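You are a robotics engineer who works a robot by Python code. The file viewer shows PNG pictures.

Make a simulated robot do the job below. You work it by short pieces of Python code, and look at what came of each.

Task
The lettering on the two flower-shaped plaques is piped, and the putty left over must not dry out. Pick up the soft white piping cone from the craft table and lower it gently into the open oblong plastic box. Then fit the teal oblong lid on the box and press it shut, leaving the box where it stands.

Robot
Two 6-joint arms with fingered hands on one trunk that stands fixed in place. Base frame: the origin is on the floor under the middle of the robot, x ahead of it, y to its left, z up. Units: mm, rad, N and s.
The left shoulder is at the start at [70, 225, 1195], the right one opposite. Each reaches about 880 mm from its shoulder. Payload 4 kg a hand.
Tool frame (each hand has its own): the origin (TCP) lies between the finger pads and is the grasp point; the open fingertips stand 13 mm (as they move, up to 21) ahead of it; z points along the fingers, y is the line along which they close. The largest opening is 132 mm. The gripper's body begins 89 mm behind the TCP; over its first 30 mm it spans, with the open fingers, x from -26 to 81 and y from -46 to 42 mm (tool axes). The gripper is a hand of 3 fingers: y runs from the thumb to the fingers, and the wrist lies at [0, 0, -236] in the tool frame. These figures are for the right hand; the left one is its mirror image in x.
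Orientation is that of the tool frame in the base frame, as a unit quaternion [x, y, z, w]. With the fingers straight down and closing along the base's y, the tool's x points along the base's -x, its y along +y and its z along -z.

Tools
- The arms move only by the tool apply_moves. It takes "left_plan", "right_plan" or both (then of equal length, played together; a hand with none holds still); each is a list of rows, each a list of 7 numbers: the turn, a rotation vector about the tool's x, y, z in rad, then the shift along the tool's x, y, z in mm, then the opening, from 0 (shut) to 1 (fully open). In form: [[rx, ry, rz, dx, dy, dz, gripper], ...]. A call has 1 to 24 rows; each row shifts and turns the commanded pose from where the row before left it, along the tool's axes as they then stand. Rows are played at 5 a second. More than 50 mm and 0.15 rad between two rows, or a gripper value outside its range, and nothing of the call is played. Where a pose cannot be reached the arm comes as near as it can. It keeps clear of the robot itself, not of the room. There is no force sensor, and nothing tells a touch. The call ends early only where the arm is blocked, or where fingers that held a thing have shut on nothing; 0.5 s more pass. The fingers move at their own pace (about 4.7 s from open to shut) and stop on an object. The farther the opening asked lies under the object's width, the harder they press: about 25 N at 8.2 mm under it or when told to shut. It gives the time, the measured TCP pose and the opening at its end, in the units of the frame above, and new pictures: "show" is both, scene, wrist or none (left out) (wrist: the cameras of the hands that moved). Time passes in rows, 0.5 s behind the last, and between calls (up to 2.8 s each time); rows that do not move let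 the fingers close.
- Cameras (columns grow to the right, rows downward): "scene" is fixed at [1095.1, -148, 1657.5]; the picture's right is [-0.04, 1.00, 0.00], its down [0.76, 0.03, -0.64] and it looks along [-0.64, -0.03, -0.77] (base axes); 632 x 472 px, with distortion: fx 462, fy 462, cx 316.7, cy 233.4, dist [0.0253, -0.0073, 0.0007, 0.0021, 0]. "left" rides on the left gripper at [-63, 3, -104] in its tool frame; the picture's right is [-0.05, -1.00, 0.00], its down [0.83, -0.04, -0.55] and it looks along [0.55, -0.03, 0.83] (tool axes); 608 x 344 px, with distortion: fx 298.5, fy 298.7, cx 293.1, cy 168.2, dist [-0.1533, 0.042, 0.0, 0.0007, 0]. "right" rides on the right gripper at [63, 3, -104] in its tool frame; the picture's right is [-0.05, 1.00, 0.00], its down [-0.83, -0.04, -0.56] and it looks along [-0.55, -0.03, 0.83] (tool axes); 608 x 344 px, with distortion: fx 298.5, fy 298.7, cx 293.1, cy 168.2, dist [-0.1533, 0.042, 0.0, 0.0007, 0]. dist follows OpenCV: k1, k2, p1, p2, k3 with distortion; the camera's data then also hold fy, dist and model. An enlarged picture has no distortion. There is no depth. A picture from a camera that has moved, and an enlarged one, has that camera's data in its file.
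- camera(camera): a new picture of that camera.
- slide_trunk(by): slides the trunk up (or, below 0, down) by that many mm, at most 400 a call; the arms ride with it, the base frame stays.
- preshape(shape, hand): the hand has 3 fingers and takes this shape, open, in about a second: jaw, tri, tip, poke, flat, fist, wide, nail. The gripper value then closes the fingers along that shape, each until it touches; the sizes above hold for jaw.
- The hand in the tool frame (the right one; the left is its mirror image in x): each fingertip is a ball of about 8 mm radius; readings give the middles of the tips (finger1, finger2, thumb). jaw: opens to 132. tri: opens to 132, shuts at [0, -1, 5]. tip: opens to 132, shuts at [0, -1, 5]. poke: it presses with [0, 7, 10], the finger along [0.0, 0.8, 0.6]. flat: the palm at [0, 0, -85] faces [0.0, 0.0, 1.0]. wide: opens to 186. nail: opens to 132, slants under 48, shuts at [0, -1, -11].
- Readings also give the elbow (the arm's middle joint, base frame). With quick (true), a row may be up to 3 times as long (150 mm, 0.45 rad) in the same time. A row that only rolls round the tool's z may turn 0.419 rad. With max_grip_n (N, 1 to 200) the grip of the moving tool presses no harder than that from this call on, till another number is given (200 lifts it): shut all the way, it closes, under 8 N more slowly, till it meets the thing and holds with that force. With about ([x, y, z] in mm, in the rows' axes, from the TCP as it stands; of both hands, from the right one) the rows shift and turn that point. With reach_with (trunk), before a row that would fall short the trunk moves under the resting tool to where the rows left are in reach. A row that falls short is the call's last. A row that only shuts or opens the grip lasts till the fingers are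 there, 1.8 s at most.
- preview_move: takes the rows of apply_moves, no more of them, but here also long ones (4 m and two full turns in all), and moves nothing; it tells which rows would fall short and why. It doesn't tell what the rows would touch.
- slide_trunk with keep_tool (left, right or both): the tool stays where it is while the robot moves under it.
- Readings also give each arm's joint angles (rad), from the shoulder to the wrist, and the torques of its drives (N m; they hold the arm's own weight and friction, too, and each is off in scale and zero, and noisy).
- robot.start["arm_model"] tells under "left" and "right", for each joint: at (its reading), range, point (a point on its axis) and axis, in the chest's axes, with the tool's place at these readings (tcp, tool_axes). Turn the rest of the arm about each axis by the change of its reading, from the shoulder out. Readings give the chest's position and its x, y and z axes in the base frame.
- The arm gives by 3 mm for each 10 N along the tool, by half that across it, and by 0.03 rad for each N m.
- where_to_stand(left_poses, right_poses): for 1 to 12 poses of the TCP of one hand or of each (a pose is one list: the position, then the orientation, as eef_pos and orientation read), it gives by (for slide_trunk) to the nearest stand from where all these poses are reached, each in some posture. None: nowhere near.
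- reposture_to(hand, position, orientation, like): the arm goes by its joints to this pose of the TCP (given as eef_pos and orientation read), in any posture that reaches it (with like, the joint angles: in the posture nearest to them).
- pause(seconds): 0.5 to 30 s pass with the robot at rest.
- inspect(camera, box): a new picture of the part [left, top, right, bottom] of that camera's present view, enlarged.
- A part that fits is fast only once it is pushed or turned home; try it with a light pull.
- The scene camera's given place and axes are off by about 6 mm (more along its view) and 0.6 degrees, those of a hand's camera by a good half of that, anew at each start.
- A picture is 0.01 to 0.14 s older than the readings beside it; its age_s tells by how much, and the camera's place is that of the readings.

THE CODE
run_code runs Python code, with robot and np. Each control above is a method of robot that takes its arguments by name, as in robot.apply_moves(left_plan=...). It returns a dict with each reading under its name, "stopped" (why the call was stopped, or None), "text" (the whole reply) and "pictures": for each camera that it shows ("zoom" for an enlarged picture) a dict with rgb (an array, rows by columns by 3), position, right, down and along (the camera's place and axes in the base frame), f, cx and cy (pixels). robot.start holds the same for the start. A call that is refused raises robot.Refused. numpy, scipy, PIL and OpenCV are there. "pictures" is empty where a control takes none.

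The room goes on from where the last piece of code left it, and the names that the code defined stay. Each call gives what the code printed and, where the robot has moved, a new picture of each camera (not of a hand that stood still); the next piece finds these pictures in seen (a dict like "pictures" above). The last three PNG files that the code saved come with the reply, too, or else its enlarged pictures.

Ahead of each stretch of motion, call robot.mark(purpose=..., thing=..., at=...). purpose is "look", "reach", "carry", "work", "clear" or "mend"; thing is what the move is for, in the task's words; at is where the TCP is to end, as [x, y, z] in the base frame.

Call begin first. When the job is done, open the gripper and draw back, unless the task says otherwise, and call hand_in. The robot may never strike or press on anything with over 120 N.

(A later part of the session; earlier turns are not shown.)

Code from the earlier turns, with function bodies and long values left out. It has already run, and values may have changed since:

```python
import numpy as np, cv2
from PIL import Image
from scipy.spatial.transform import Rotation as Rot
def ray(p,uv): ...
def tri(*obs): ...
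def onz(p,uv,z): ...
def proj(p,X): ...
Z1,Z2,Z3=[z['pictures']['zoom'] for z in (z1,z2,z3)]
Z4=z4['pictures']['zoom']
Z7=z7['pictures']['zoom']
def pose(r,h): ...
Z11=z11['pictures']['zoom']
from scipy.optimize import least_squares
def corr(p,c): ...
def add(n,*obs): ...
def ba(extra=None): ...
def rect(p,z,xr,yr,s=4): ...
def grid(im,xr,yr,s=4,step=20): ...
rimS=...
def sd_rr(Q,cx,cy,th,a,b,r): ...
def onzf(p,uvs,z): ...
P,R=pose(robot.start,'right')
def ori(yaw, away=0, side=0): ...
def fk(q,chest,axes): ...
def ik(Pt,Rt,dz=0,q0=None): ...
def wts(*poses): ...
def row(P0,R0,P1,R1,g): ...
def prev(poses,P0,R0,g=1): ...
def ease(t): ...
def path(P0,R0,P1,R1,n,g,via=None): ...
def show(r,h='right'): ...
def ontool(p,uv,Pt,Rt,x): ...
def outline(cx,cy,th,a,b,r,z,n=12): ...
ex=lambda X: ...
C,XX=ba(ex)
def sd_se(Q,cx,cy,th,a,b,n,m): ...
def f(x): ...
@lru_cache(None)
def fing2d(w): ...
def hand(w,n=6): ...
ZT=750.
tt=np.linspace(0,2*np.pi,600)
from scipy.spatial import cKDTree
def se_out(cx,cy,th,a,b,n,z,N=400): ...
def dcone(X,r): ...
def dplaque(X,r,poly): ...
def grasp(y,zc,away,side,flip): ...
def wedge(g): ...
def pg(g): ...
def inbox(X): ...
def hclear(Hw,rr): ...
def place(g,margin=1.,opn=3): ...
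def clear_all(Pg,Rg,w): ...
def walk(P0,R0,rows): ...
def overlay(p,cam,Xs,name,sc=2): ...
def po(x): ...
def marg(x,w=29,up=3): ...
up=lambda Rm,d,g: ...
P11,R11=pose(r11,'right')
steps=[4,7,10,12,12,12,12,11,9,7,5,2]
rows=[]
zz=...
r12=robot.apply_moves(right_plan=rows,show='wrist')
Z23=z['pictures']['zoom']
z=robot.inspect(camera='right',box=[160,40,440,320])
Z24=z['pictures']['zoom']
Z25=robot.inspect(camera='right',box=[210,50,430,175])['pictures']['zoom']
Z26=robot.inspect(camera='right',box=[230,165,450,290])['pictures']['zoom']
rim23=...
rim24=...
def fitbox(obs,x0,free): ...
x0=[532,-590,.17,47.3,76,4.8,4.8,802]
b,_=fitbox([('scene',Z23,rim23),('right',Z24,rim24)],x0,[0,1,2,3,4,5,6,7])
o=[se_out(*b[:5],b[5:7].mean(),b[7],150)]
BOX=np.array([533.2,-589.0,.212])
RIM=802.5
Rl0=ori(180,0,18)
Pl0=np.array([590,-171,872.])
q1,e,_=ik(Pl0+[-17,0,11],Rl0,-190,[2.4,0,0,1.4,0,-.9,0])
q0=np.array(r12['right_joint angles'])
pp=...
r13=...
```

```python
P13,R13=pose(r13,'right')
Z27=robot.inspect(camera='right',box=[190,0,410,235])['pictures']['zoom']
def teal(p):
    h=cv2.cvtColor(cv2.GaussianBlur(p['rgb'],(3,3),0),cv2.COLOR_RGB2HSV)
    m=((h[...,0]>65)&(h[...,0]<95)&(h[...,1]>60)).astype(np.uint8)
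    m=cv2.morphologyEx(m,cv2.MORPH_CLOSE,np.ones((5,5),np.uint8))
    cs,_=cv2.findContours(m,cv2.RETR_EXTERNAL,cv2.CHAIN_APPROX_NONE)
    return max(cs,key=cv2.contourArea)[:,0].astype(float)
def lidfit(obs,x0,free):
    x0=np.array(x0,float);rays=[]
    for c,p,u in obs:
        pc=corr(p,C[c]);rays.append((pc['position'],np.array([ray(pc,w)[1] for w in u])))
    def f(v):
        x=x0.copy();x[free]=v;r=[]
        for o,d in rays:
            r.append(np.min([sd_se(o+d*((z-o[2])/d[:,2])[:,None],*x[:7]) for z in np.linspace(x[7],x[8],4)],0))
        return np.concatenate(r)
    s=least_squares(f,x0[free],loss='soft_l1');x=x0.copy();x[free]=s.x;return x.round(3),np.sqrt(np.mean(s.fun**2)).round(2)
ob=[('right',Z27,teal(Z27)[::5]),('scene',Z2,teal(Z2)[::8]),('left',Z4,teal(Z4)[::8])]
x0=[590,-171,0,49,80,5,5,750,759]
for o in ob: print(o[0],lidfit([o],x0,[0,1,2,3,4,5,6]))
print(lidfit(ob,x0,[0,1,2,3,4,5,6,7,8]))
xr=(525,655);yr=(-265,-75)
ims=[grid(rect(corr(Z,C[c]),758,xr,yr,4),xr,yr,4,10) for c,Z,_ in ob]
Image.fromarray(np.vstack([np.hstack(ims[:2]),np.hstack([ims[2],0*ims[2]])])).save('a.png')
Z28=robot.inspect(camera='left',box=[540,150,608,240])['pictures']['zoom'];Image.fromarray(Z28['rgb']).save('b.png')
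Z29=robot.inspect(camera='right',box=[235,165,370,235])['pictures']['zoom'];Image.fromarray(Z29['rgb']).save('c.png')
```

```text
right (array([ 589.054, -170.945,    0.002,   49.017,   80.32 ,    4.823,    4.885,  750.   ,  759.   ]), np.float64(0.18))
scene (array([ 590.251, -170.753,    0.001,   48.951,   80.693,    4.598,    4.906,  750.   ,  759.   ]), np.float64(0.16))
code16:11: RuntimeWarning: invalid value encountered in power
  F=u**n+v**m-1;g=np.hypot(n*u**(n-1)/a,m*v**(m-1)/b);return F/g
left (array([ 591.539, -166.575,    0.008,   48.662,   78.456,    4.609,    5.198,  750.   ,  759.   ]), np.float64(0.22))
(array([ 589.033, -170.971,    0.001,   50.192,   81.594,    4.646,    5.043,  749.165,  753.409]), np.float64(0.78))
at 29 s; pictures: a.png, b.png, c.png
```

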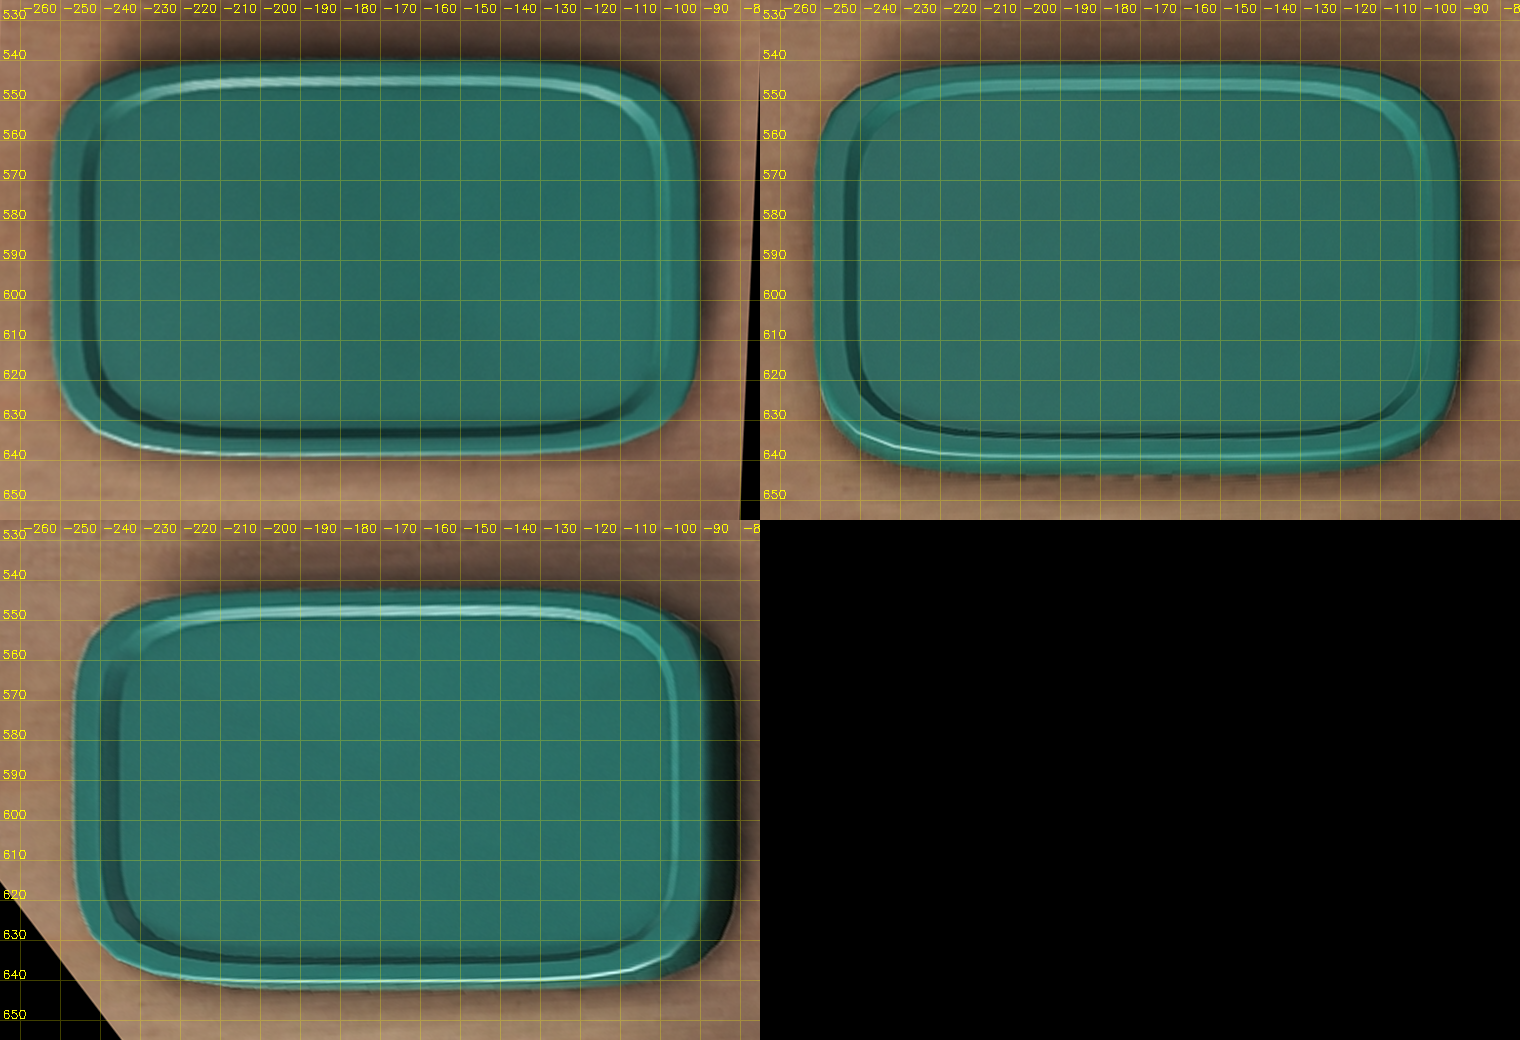

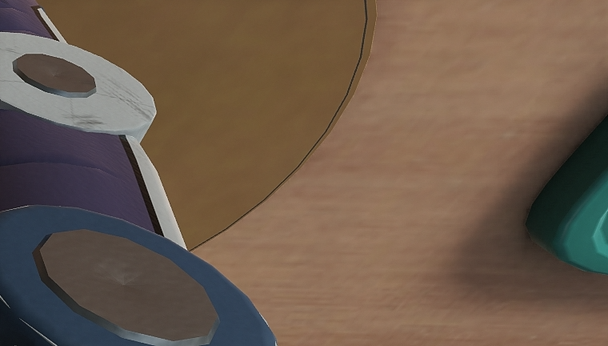

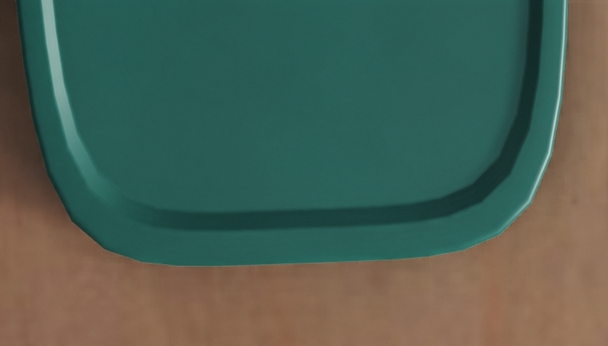

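```python
Rl=ori(180.1)
rows=path(P13,R13,[589.3,-171,769],Rl,11,112/132)
r14=robot.apply_moves(right_plan=rows,max_grip_n=10,show='wrist');show(r14)
P14,R14=pose(r14,'right');print((R14*Rl.inv()).as_rotvec(),P14+R14.apply(r14['right_fingertips']))
lo=[se_out(589.3,-171,0,49,80.3,4.85,759,150)]
overlay(r14['pictures']['right'],'right',lo+[P14+R14.apply(r14['right_fingertips'])],'a.png')
z=robot.inspect(camera='scene',box=[265,285,365,360]);Z30=z['pictures']['zoom'];overlay(Z30,'scene',lo+[P14+R14.apply(r14['right_fingertips'])],'b.png')
```

```text
stopped None t 31.6
  eef_pos [589.2, -170.3, 768.6]
  orientation [0.707, 0.707, 0.0, -0.004]
  gripper_width 109.4
  fingertips [[11.7, 63.6, 5.0], [-12.4, 63.1, 4.4], [0.1, -64.8, 4.0]]
  joint angles [2.354, -0.145, 0.0, 1.527, 0.148, -0.812, 0.003]
  joint torques [17.92, 5.14, 1.84, -4.68, -0.44, -0.14, -0.16]
  chest [18.9, -0.4, 1005.0]
[ 0.00565274  0.00566261 -0.00174532] [[ 652.77088127 -158.57088127  763.30652967]
 [ 652.27389813 -182.67389813  763.77299068]
 [ 524.37840822 -170.17840822  764.96730745]]
at 32 s; pictures: scene, right, a.png, b.png
```

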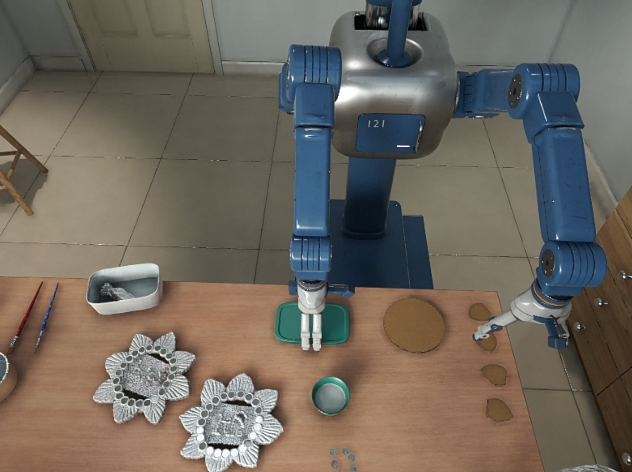

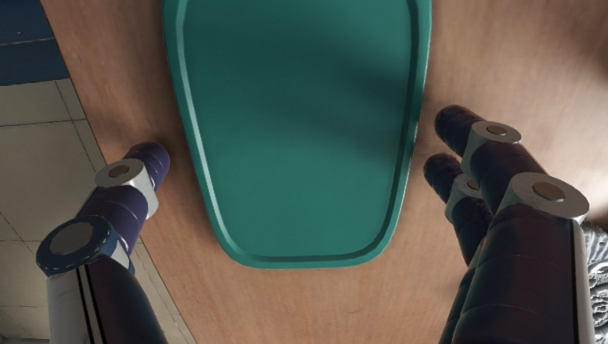

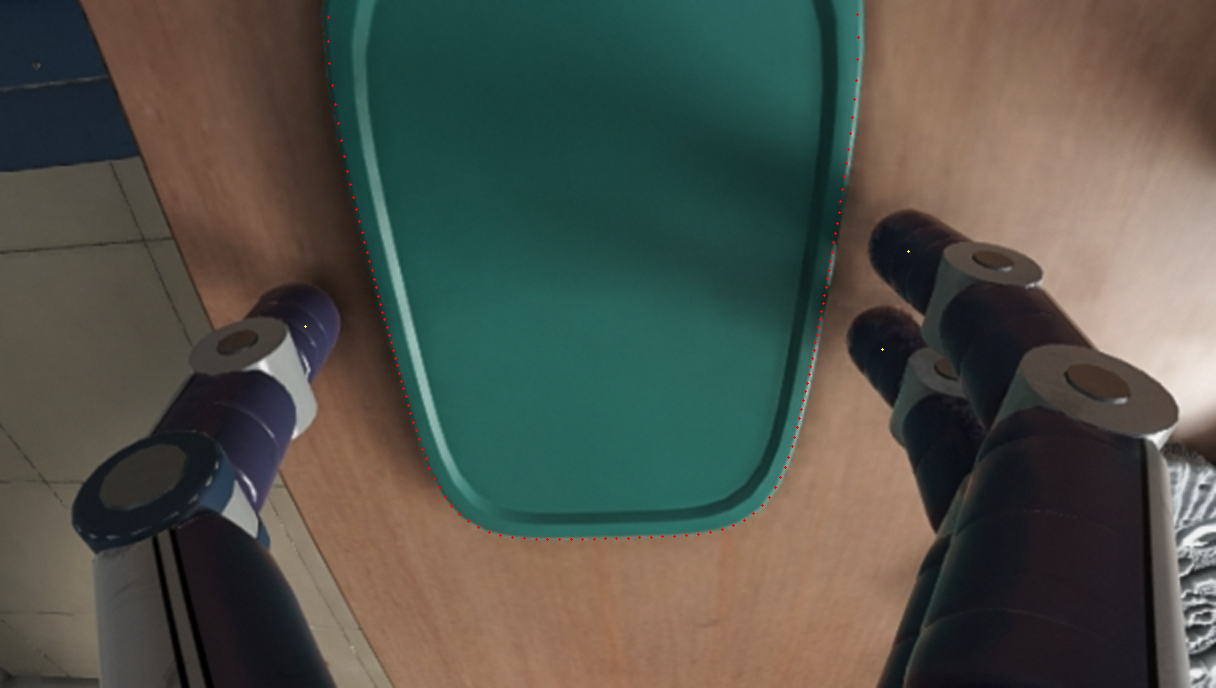

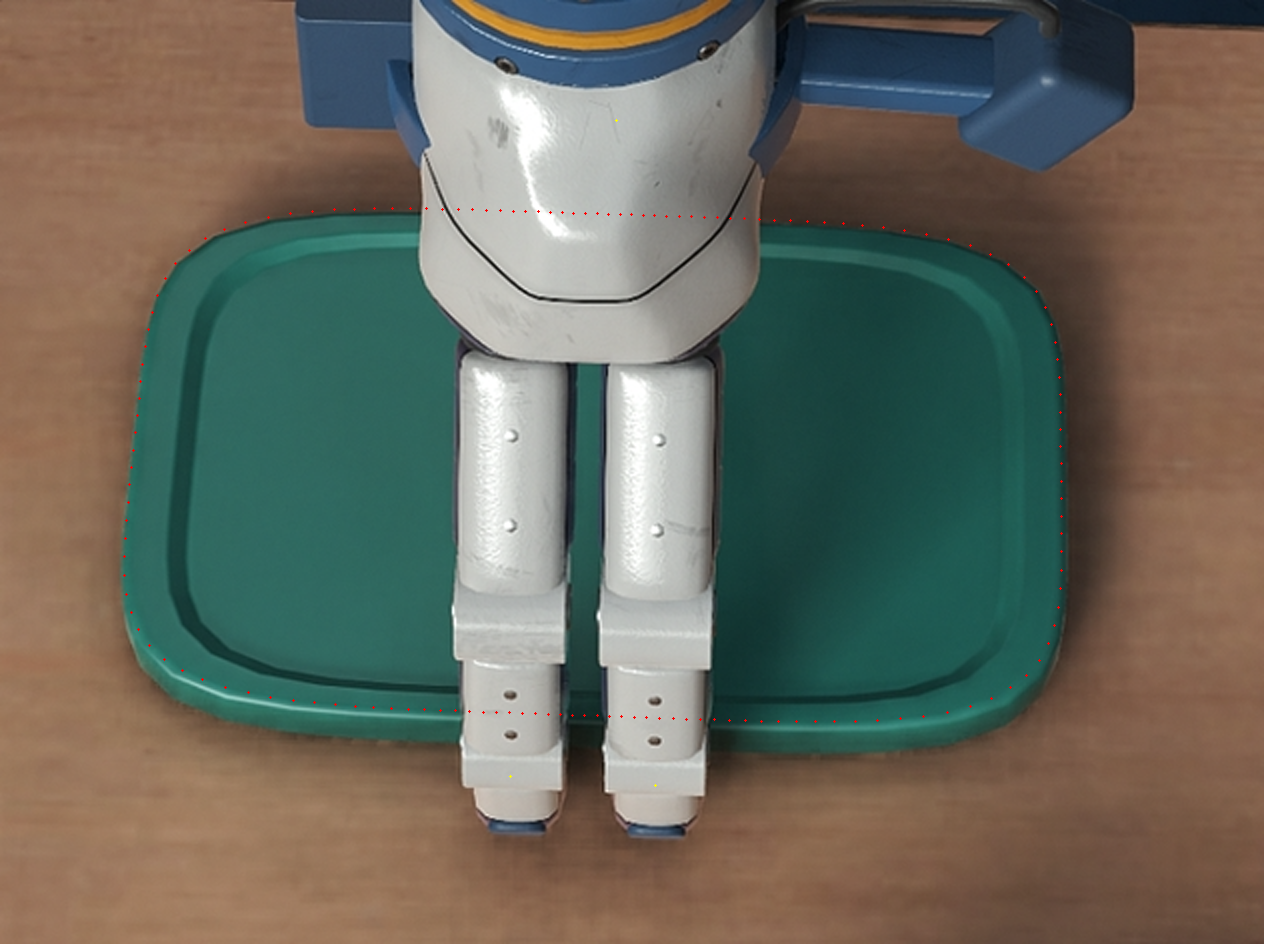

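```python
rows=[up(R14,[0.3,-.2,-3],106/132),up(R14,[0.2,-.2,-2.5],106/132),up(R14,[0,0,-1.5],106/132)]
r15=robot.apply_moves(right_plan=rows);show(r15)
r16=robot.apply_moves(right_plan=[[0,0,0,0,0,0,85/132]]*2,max_grip_n=10,show='wrist');show(r16)
P16,R16=pose(r16,'right');print(P16+R16.apply(r16['right_fingertips']))
overlay(r16['pictures']['right'],'right',lo+[P16+R16.apply(r16['right_fingertips'])],'a.png')
```

```text
stopped None t 32.6
  eef_pos [588.7, -172.3, 763.8]
  orientation [0.707, 0.707, 0.003, -0.003]
  gripper_width 103.0
  fingertips [[12.2, 57.5, 6.4], [-12.0, 58.9, 6.0], [0.1, -57.2, 5.5]]
  joint angles [2.344, -0.143, 0.0, 1.529, 0.145, -0.796, 0.003]
  joint torques [13.78, 5.14, 2.45, -2.14, -0.04, -0.16, -0.06]
  chest [18.2, 0.4, 1004.9]
stopped None t 33.5
  eef_pos [589.1, -172.1, 763.6]
  orientation [0.708, 0.707, 0.003, -0.001]
  gripper_width 99.6
  fingertips [[12.2, 57.5, 6.4], [-11.8, 57.1, 5.8], [0.0, -56.4, 3.9]]
  joint angles [2.344, -0.143, 0.0, 1.531, 0.147, -0.791, 0.005]
  joint torques [14.96, 5.12, 1.96, -1.47, -0.2, -0.38, -0.21]
  chest [18.3, 0.5, 1004.8]
[[ 646.63497622 -159.9457673   757.43143949]
 [ 646.19954961 -183.94818219  757.89456281]
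 [ 532.71132189 -171.99779138  759.5408703 ]]
at 34 s; pictures: scene, right, a.png
```

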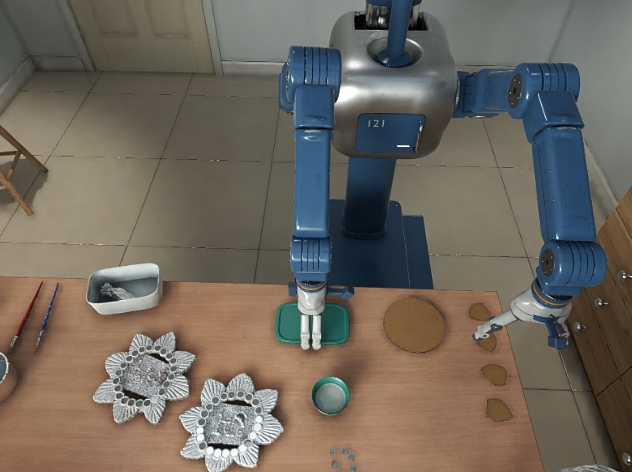

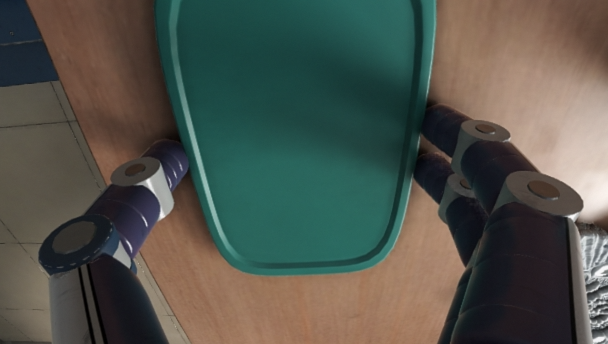

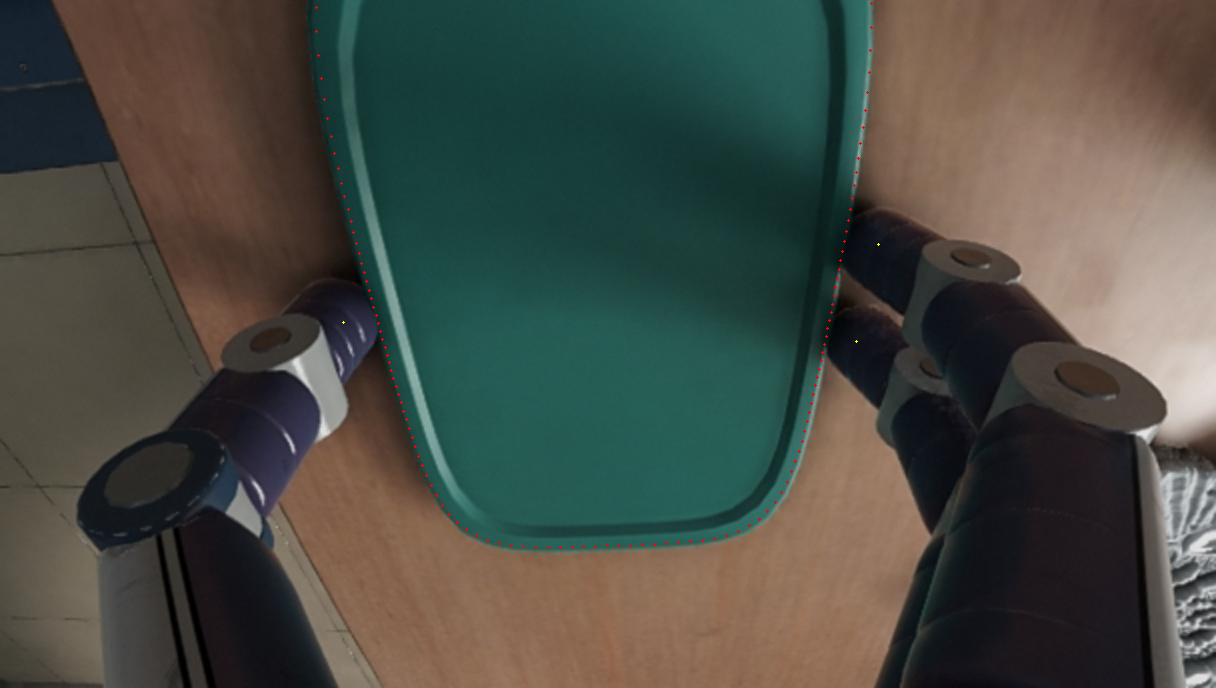

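```python
robot.mark(purpose='carry',thing='teal oblong lid',at=[533,-589,812])
gl=85/132
rows=[up(R16,[0,0,d],gl) for d in (1,3,5,7,7)]
r17=robot.apply_moves(right_plan=rows,show='wrist');show(r17)
P17,R17=pose(r17,'right')
lidloc=R16.inv().apply(lo[0]-P16)
overlay(r17['pictures']['right'],'right',[P17+R17.apply(lidloc)],'a.png')
z=robot.inspect(camera='scene',box=[265,280,365,355]);Z30=z['pictures']['zoom'];overlay(Z30,'scene',[P17+R17.apply(lidloc)],'b.png')
```

```text
stopped None t 35.0
  eef_pos [589.6, -171.3, 784.6]
  orientation [0.707, 0.707, 0.001, -0.003]
  gripper_width 90.8
  fingertips [[12.9, 52.8, 5.5], [-11.8, 52.8, 6.1], [-0.2, -51.4, 5.1]]
  joint angles [2.386, -0.141, 0.0, 1.527, 0.147, -0.845, 0.002]
  joint torques [16.43, 4.6, 1.72, -5.78, -0.3, -0.16, -0.07]
  chest [19.5, -0.5, 1004.1]
at 35 s; pictures: scene, right, a.png, b.png
```

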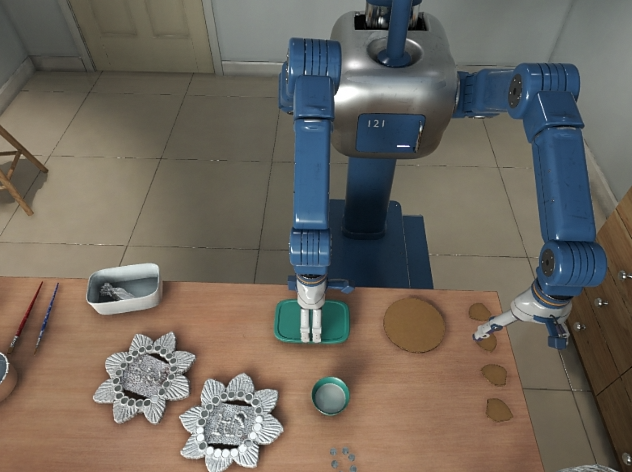

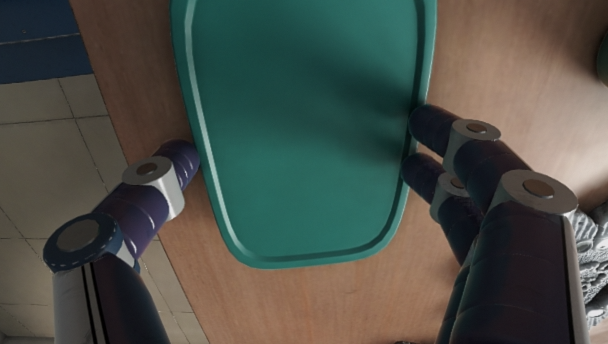

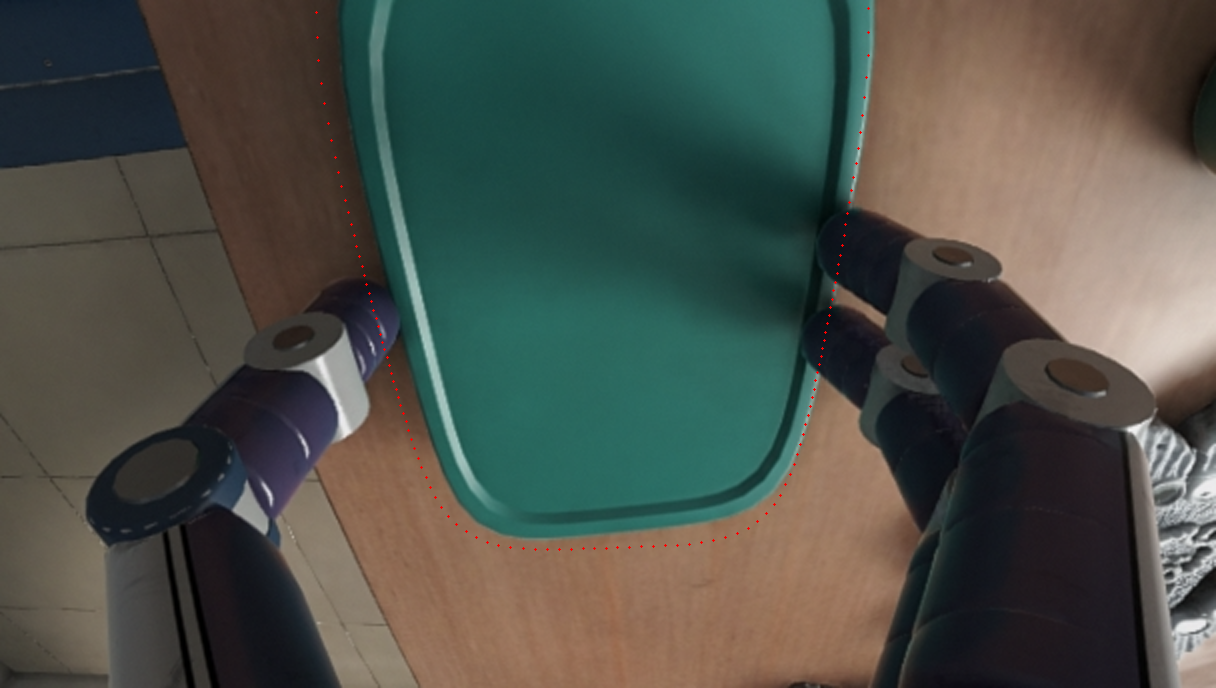

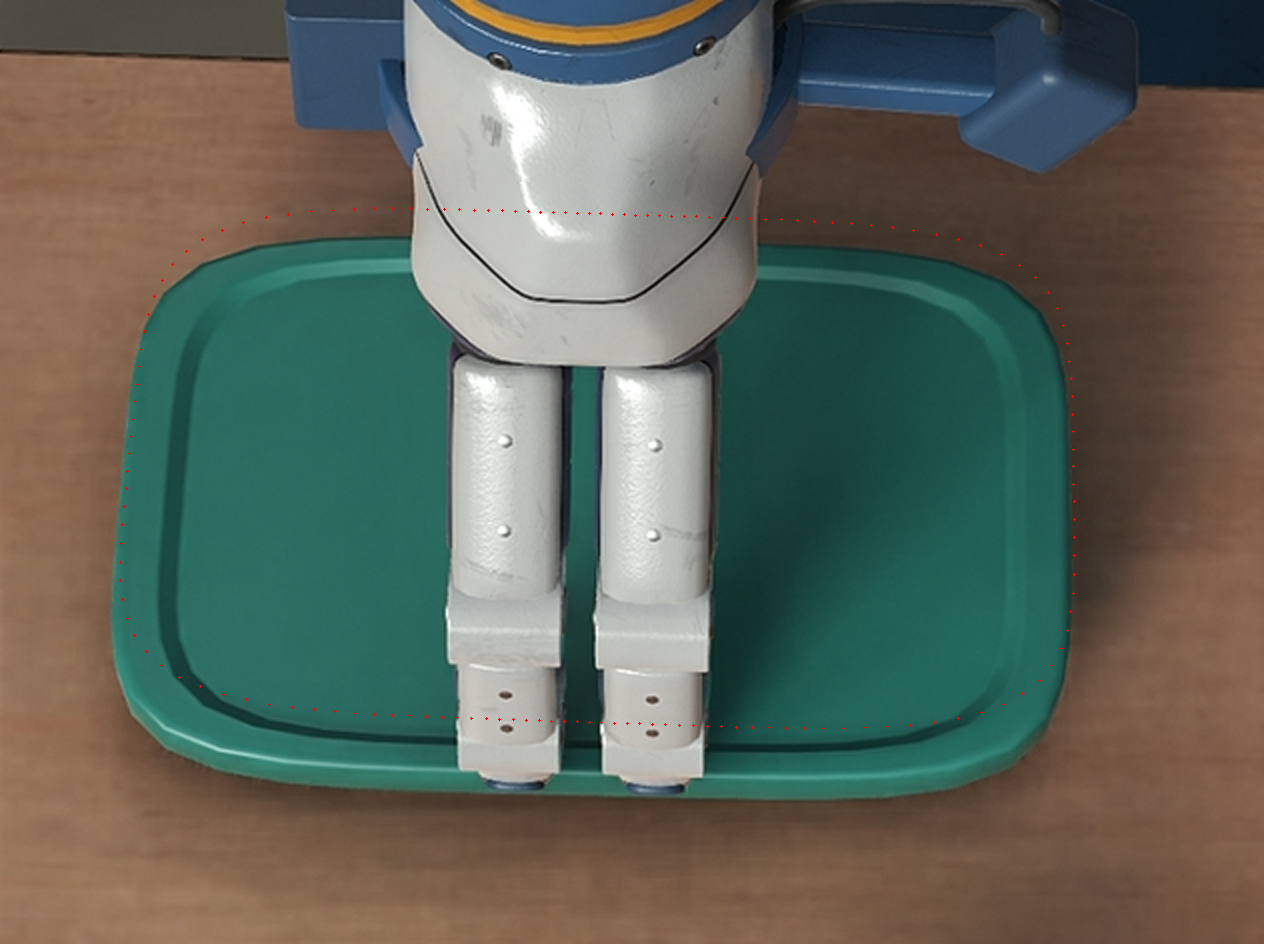

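```python
def tealedge(p,step=5,dark=False):
    c=teal(p);H,W=p['rgb'].shape[:2]
    hull=cv2.convexHull(c.astype(np.float32))
    k=[i for i,(u,v) in enumerate(c) if 3<u<W-4 and 3<v<H-4 and abs(cv2.pointPolygonTest(hull,(float(u),float(v)),True))<1.0]
    return c[k][::step]
def lid6(obs,x0,free=range(6),th=9):
    x0=np.array(x0,float);free=list(free);rays=[]
    for c,p,u in obs:
        pc=corr(p,C[c]);rays.append((pc['position'],np.array([ray(pc,w)[1] for w in u])))
    def f(v):
        x=x0.copy();x[free]=v;r=[];Ri=Rot.from_euler('xyz',x[3:]).inv()
        for o,d in rays:
            o=Ri.apply(o-x[:3]);d=Ri.apply(d)
            r.append(np.min([sd_se(o+d*((z-o[2])/d[:,2])[:,None],0,0,0,49,80.4,4.8,4.9) for z in np.linspace(-th,0,4)],0))
        return np.concatenate(r)
    s=least_squares(f,x0[free],loss='cauchy',f_scale=.5,x_scale='jac');x=x0.copy();x[free]=s.x;return x.round(3),np.median(np.abs(s.fun)).round(2)
for r in (r14,r16,r17):
    W=r['pictures']['right'];print(lid6([('right',W,tealedge(W))],[590,-171,r['right_eef_pos'][2]-6,0,0,0]))
print(lid6([('right',W,tealedge(W)),('scene',Z30,tealedge(Z30))],[590,-171,775,0,0,0]))
print(P17+R17.apply(r17['right_fingertips']))
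a=robot.inspect(camera='right',box=[370,85,490,225]);b=robot.inspect(camera='right',box=[130,120,250,200]);c=robot.inspect(camera='left',box=[540,150,608,240])
```

```text
(array([ 589.196, -170.406,  759.336,    0.012,   -0.004,   -0.   ]), np.float64(0.11))
(array([ 588.93 , -171.96 ,  760.027,    0.011,   -0.004,    0.01 ]), np.float64(0.18))
(array([ 593.943, -170.622,  774.956,    0.02 ,    0.086,    0.009]), np.float64(0.14))
(array([ 594.084, -170.83 ,  774.404,    0.015,    0.088,    0.004]), np.float64(0.2))
[[ 642.38433343 -158.36866685  779.02373173]
 [ 642.38243847 -183.06487694  778.28399973]
 [ 538.18577705 -171.47155409  779.64437216]]
at 35 s; pictures: 122_zoom.png, 123_zoom.png, 124_zoom.png
```

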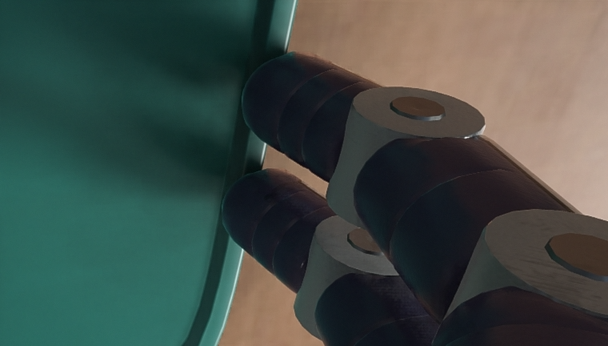

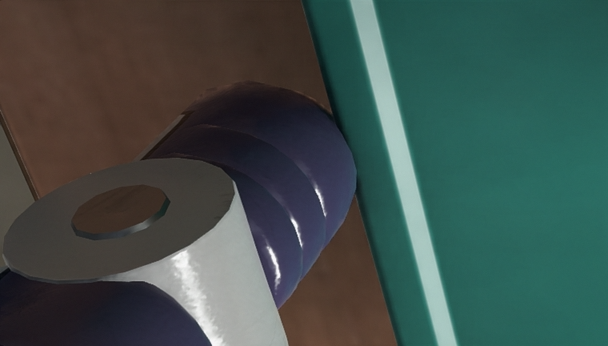

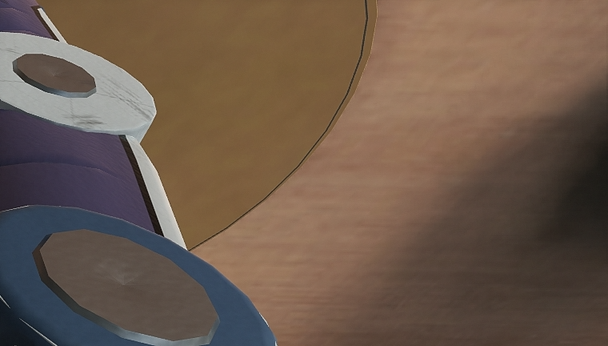

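```python
z=robot.inspect(camera='scene',box=[290,320,332,352]);Z31=z['pictures']['zoom']
T17=P17+R17.apply(r17['right_fingertips'])
circ=np.vstack([t+8*np.c_[np.cos(tt[::15]),0*tt[::15],np.sin(tt[::15])] for t in T17[:2]])
overlay(Z31,'scene',[T17,circ],'a.png')
z=robot.inspect(camera='scene',box=[462,315,504,347]);Z32=z['pictures']['zoom']
PL,RL=pose(r17,'left');TL=PL+RL.apply(r17['left_fingertips'])
overlay(Z32,'scene',[TL,TL[2]+8*np.c_[0*tt[::15],np.cos(tt[::15]),np.sin(tt[::15])]],'b.png')
T0=P+R.apply(robot.start['right_fingertips'])
overlay(Z7,'scene',[T0,np.vstack([t+8*np.c_[0*tt[::15],np.cos(tt[::15]),np.sin(tt[::15])] for t in T0])],'c.png',5)
Image.open('c.png').crop((1900,1400,2900,2250)).save('c.png')
```

```text
at 35 s; pictures: a.png, b.png, c.png
```

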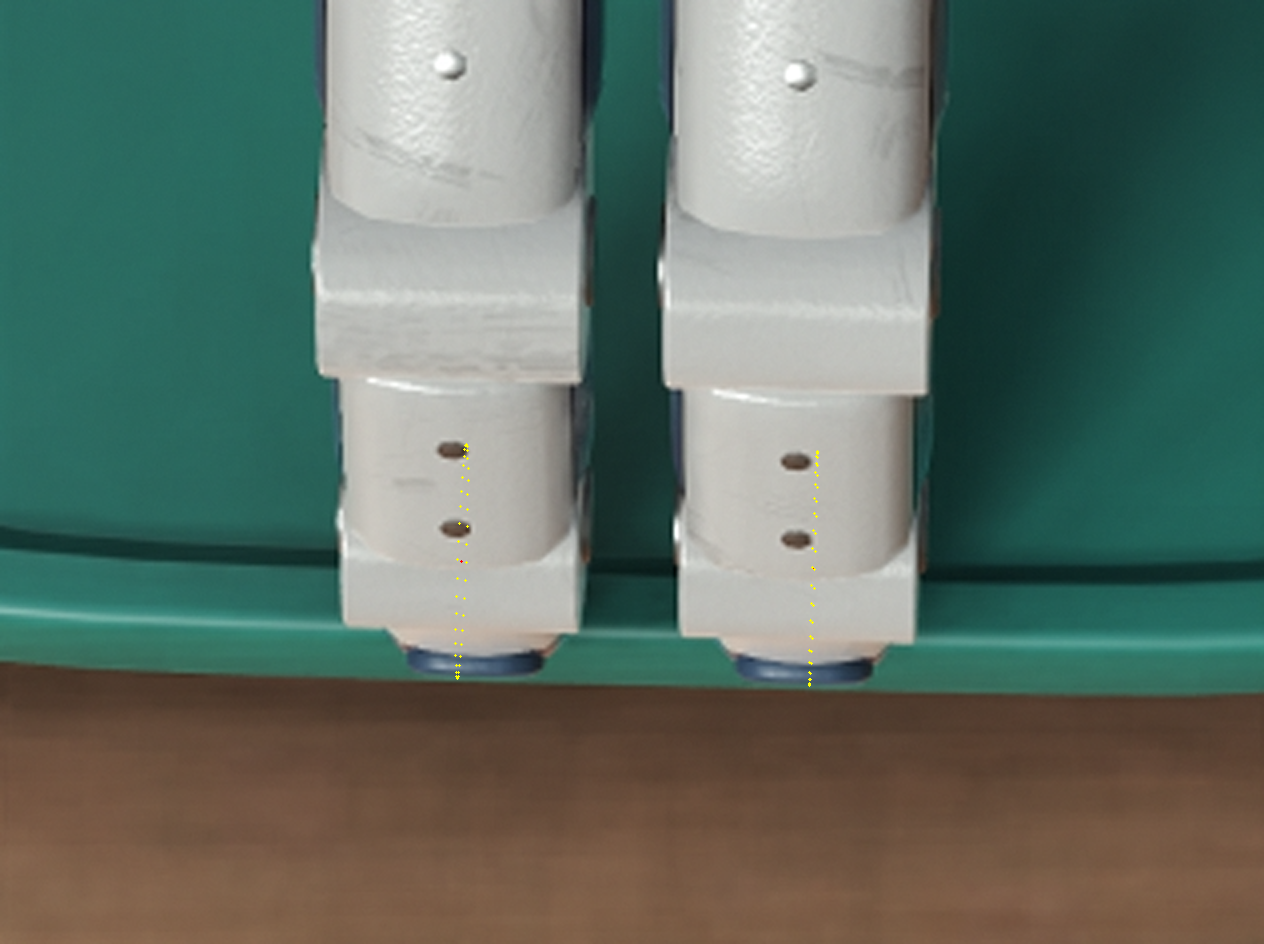

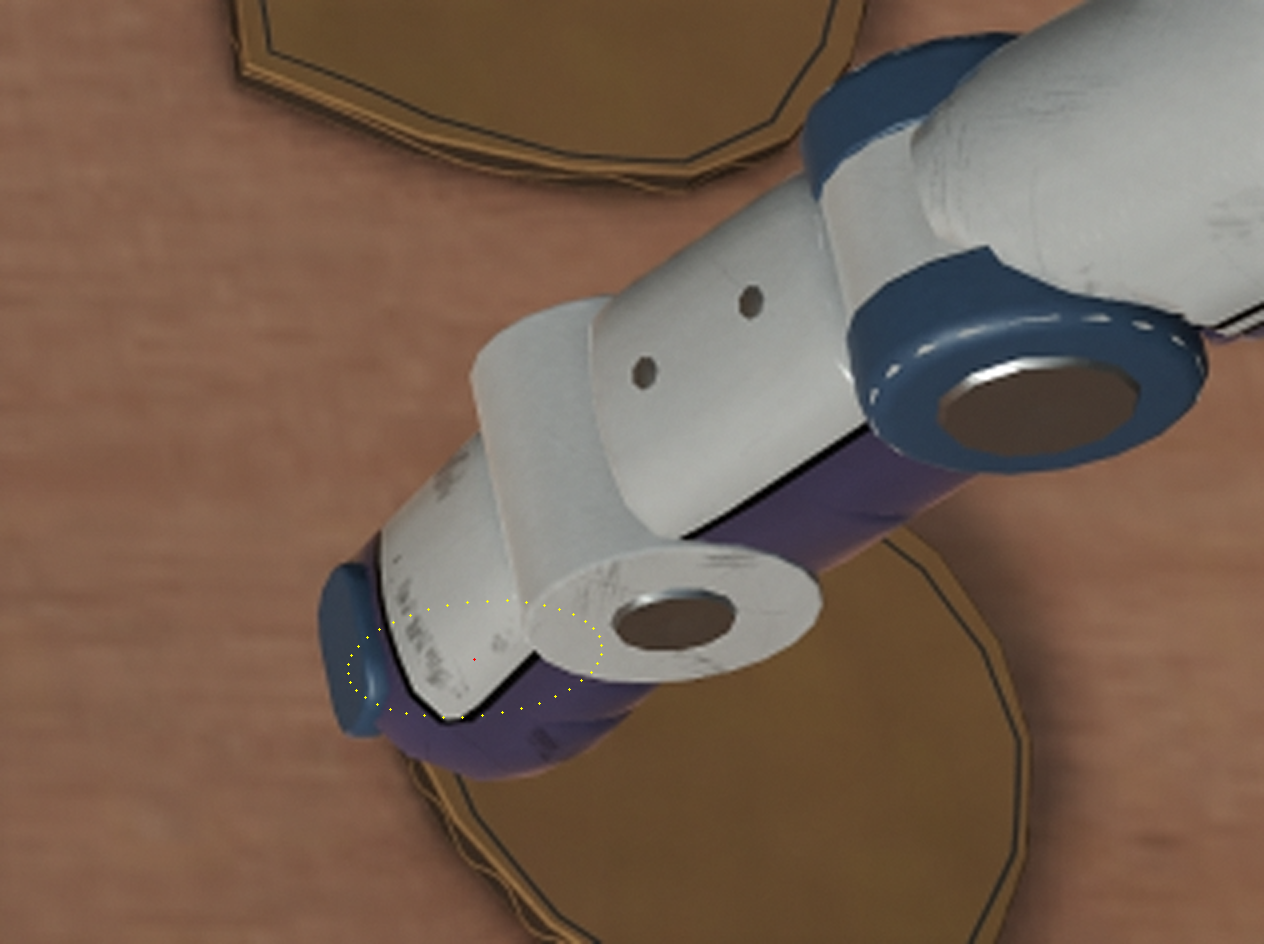

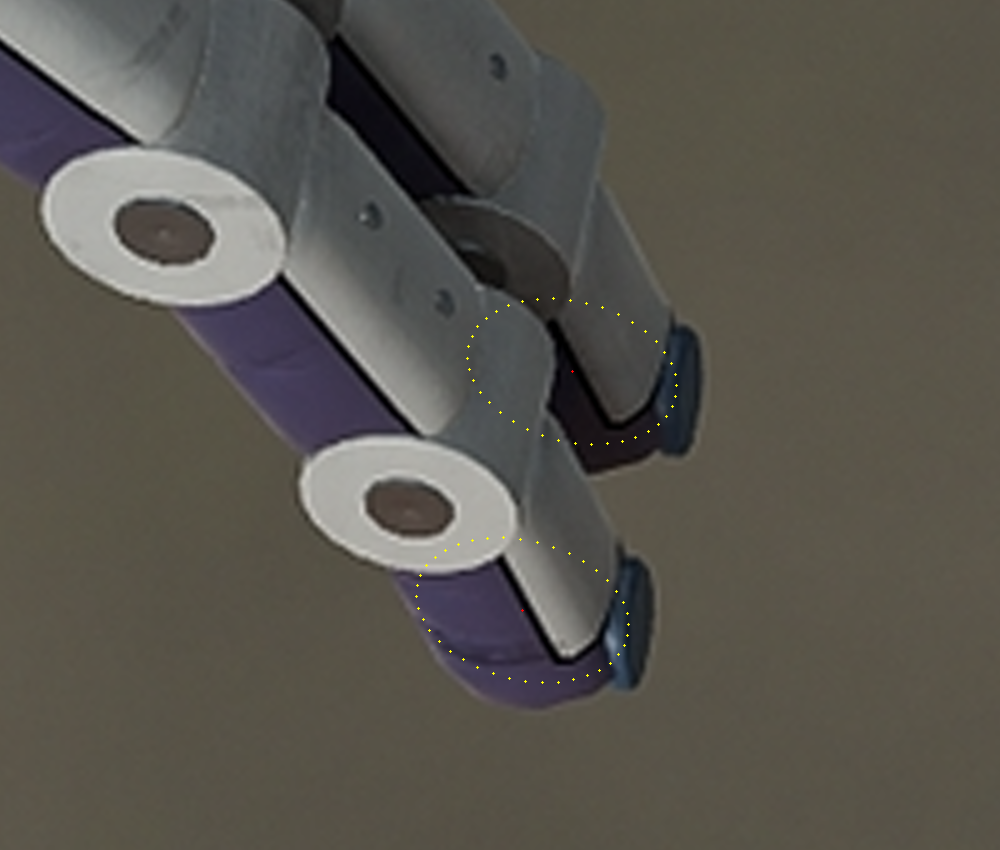

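```python
za=robot.inspect(camera='right',box=[300,150,480,280])['pictures']['zoom']
r18=robot.pause(seconds=2);show(r18)
zb=robot.inspect(camera='right',box=[300,150,480,280])['pictures']['zoom']
W=robot.camera(camera='right')['pictures']['right']
print(lid6([('right',W,tealedge(W))],[590,-171,775,0,0,0]))
ca,cb=teal(za),teal(zb)
print(cv2.contourArea(ca.astype(np.float32)),cv2.contourArea(cb.astype(np.float32)))
Image.fromarray(np.clip(4*np.abs(za['rgb'].astype(int)-zb['rgb']),0,255).astype(np.uint8)).save('a.png');Image.fromarray(W['rgb']).save('b.png')
```

```text
stopped None t 37.0
  eef_pos [589.6, -171.4, 784.1]
  orientation [0.708, 0.707, 0.001, -0.004]
  gripper_width 89.9
  fingertips [[12.9, 52.8, 5.5], [-11.8, 52.8, 6.1], [-0.2, -51.4, 5.1]]
  joint angles [2.386, -0.141, 0.0, 1.525, 0.147, -0.845, 0.002]
  joint torques [17.14, 4.26, 1.78, -3.91, -0.33, -0.02, -0.05]
  chest [19.6, -0.6, 1004.1]
(array([ 593.498, -171.203,  774.251,    0.021,    0.08 ,    0.008]), np.float64(0.14))
89039.5 88802.0
at 37 s; pictures: scene, a.png, b.png
```

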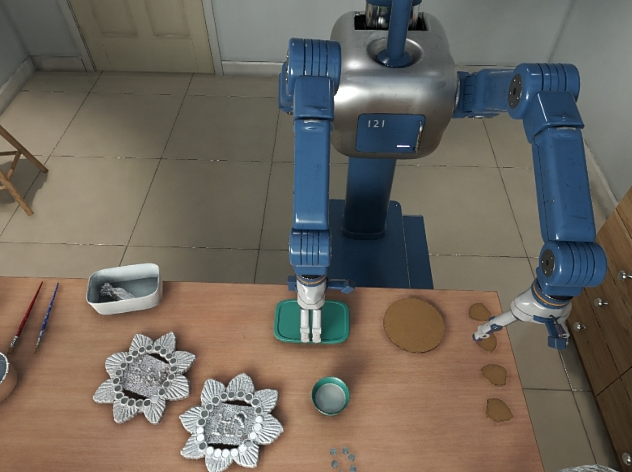

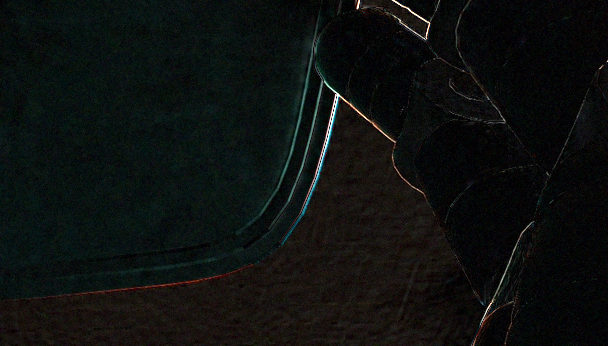

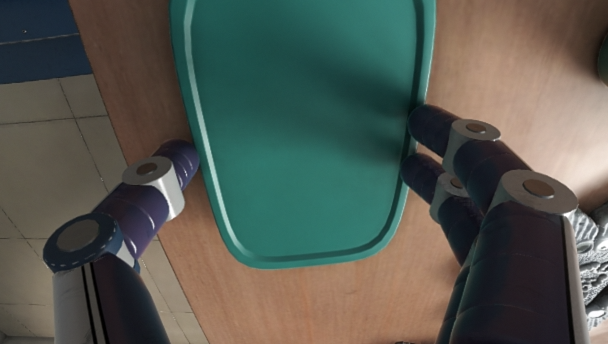

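```python
P18,R18=pose(r18,'right')
LP=np.array([593.7,-171.2,774.2]);LR=Rot.from_euler('xyz',[.009,.085,.007])
lp=R18.inv().apply(LP-P18);lr=R18.inv()*LR
def tool_for(Lp,yaw):
    Rt=Rot.from_euler('z',yaw)*lr.inv();return np.array(Lp)-Rt.apply(lp),Rt
Ph,Rh=tool_for([BOX[0],BOX[1],822],BOX[2]);print(Ph)
rows=path(P18,R18,Ph,Rh,24,gl,via=[[560,-300,795],[540,-400,845],[530,-560,855]])
wall2=cKDTree(np.vstack([se_out(*BOX,47-3*(RIM-z)/52,76-4*(RIM-z)/52,5,z) for z in np.linspace(ZT,RIM,30)]))
lidbot=se_out(0,0,0,49,80.4,4.85,-9.5,100)
cl=[]
for p,q in walk(P18,R18,rows):
    Q=p+q.apply(lp+lr.apply(lidbot));cl.append(wall2.query(Q)[0].min())
print(np.round(cl),np.linalg.norm(np.array(rows)[:,3:6],axis=1).round())
t=robot.preview_move(right_plan=rows)['text'];print(t)
if min(cl)>8 and t.startswith('every'):
    r19=robot.apply_moves(right_plan=rows,show='wrist');show(r19)
    P19,R19=pose(r19,'right');print(P19-Ph,(R19*Rh.inv()).as_rotvec())
    Z33=robot.inspect(camera='scene',box=[72,245,177,323])['pictures']['zoom']
```

```text
[ 528.40134648 -590.12044062  831.51722319]
[250. 235. 219. 200. 181. 159. 137. 114.  90.  65.  41.  19.  12.  15.  18.  19.  20.  20.  19.  18.  16.  14.  12.  10.] [12. 15. 17. 18. 20. 21. 23. 24. 24. 25. 25. 25. 25. 24. 23. 21. 19. 17. 14. 12. 10.  7.  5.  4.]
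every row is in reach
right fingertips at the last pose, as now bent (base frame): [[579.0, -567.0, 833.0], [584.0, -590.0, 833.0], [480.0, -600.0, 825.0]]
stopped None t 42.2
  eef_pos [529.7, -589.8, 833.0]
  orientation [0.629, 0.777, 0.03, 0.024]
  gripper_width 89.9
  fingertips [[12.9, 52.8, 5.5], [-11.8, 52.8, 6.1], [-0.2, -51.4, 5.1]]
  joint angles [2.566, 0.902, 0.0, 1.189, -0.719, -1.169, -0.539]
  joint torques [13.05, -9.5, 2.41, -3.81, -0.3, 0.02, -0.05]
  chest [19.5, -0.7, 1004.1]
[1.29865352 0.32044062 1.48277681] [0.00083076 0.00426352 0.00556736]
at 42 s; pictures: scene, right, 134_zoom.png
```

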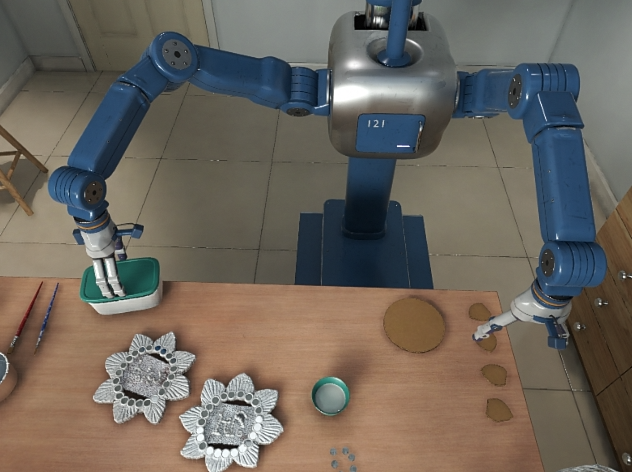

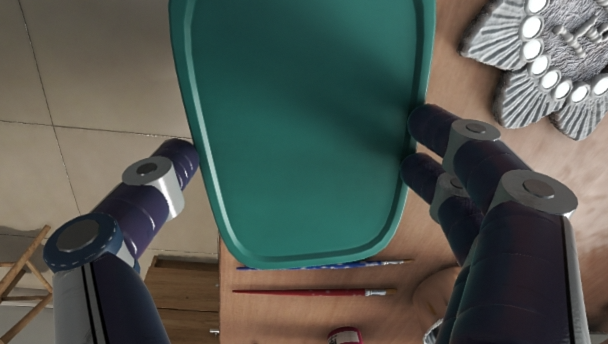

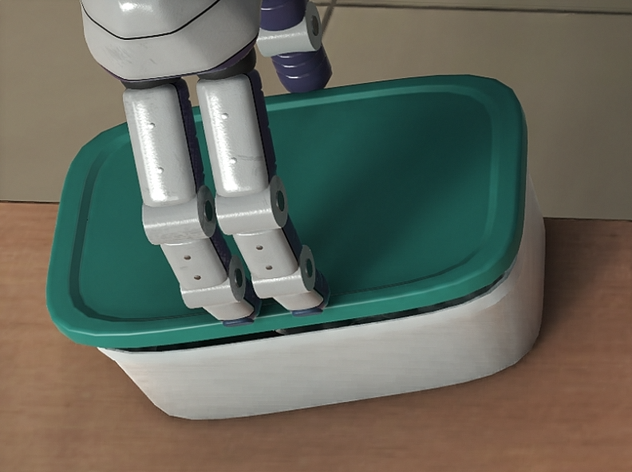

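```python
W=r19['pictures']['right']
x0=[534,-589,823,0,0,.21]
print('model',P19+R19.apply(lp),(R19*lr).as_euler('xyz'))
print('wrist',lid6([('right',W,tealedge(W))],x0))
xb,_=lid6([('right',W,tealedge(W)),('scene',Z33,tealedge(Z33))],x0);print('both',xb,_)
for zt in (822,823,824,825): print('scene',lid6([('scene',Z33,tealedge(Z33))],[534,-589,zt,0,0,.21],[0,1,5]))
print('scene6',lid6([('scene',Z33,tealedge(Z33))],[534,-589,823.5,0,0,.21],[0,1,3,4,5]))
for zt in (801,802,803,804): print('box',fitbox([('scene',Z23,rim23)],[532,-590,.17,47.3,76,4.8,4.8,zt],[0,1,2,3,4]))
def lidol(x): return [Rot.from_euler('xyz',x[3:]).apply(se_out(0,0,0,49,80.4,4.85,z,120))+x[:3] for z in (0,-9)]
overlay(Z33,'scene',lidol(xb)+[se_out(*BOX,46.8,76,4.8,RIM,120)],'a.png')
```

```text
model [ 534.45170115 -588.64505948  823.46336283] [0.00172039 0.00398848 0.2175708 ]
wrist (array([ 533.25 , -589.228,  823.332,    0.011,   -0.007,    0.216]), np.float64(0.17))
both [ 535.531 -590.403  821.843    0.003    0.037    0.209] 0.32
scene (array([ 534.578, -590.598,  822.   ,    0.   ,    0.   ,    0.218]), np.float64(0.27))
scene (array([ 535.273, -590.05 ,  823.   ,    0.   ,    0.   ,    0.217]), np.float64(0.21))
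scene (array([ 535.977, -589.499,  824.   ,    0.   ,    0.   ,    0.216]), np.float64(0.22))
scene (array([ 536.689, -588.943,  825.   ,    0.   ,    0.   ,    0.215]), np.float64(0.25))
scene6 (array([ 536.718, -589.58 ,  823.5  ,    0.006,    0.036,    0.206]), np.float64(0.18))
box (array([ 532.432, -590.32 ,    0.211,   46.826,   76.341,    4.8  ,    4.8  ,  801.   ]), np.float64(0.5))
box (array([ 533.092, -589.799,    0.211,   46.772,   76.251,    4.8  ,    4.8  ,  802.   ]), np.float64(0.5))
box (array([ 533.753, -589.279,    0.211,   46.717,   76.162,    4.8  ,    4.8  ,  803.   ]), np.float64(0.5))
box (array([ 534.414, -588.758,    0.211,   46.662,   76.072,    4.8  ,    4.8  ,  804.   ]), np.float64(0.5))
at 42 s; pictures: a.png
```

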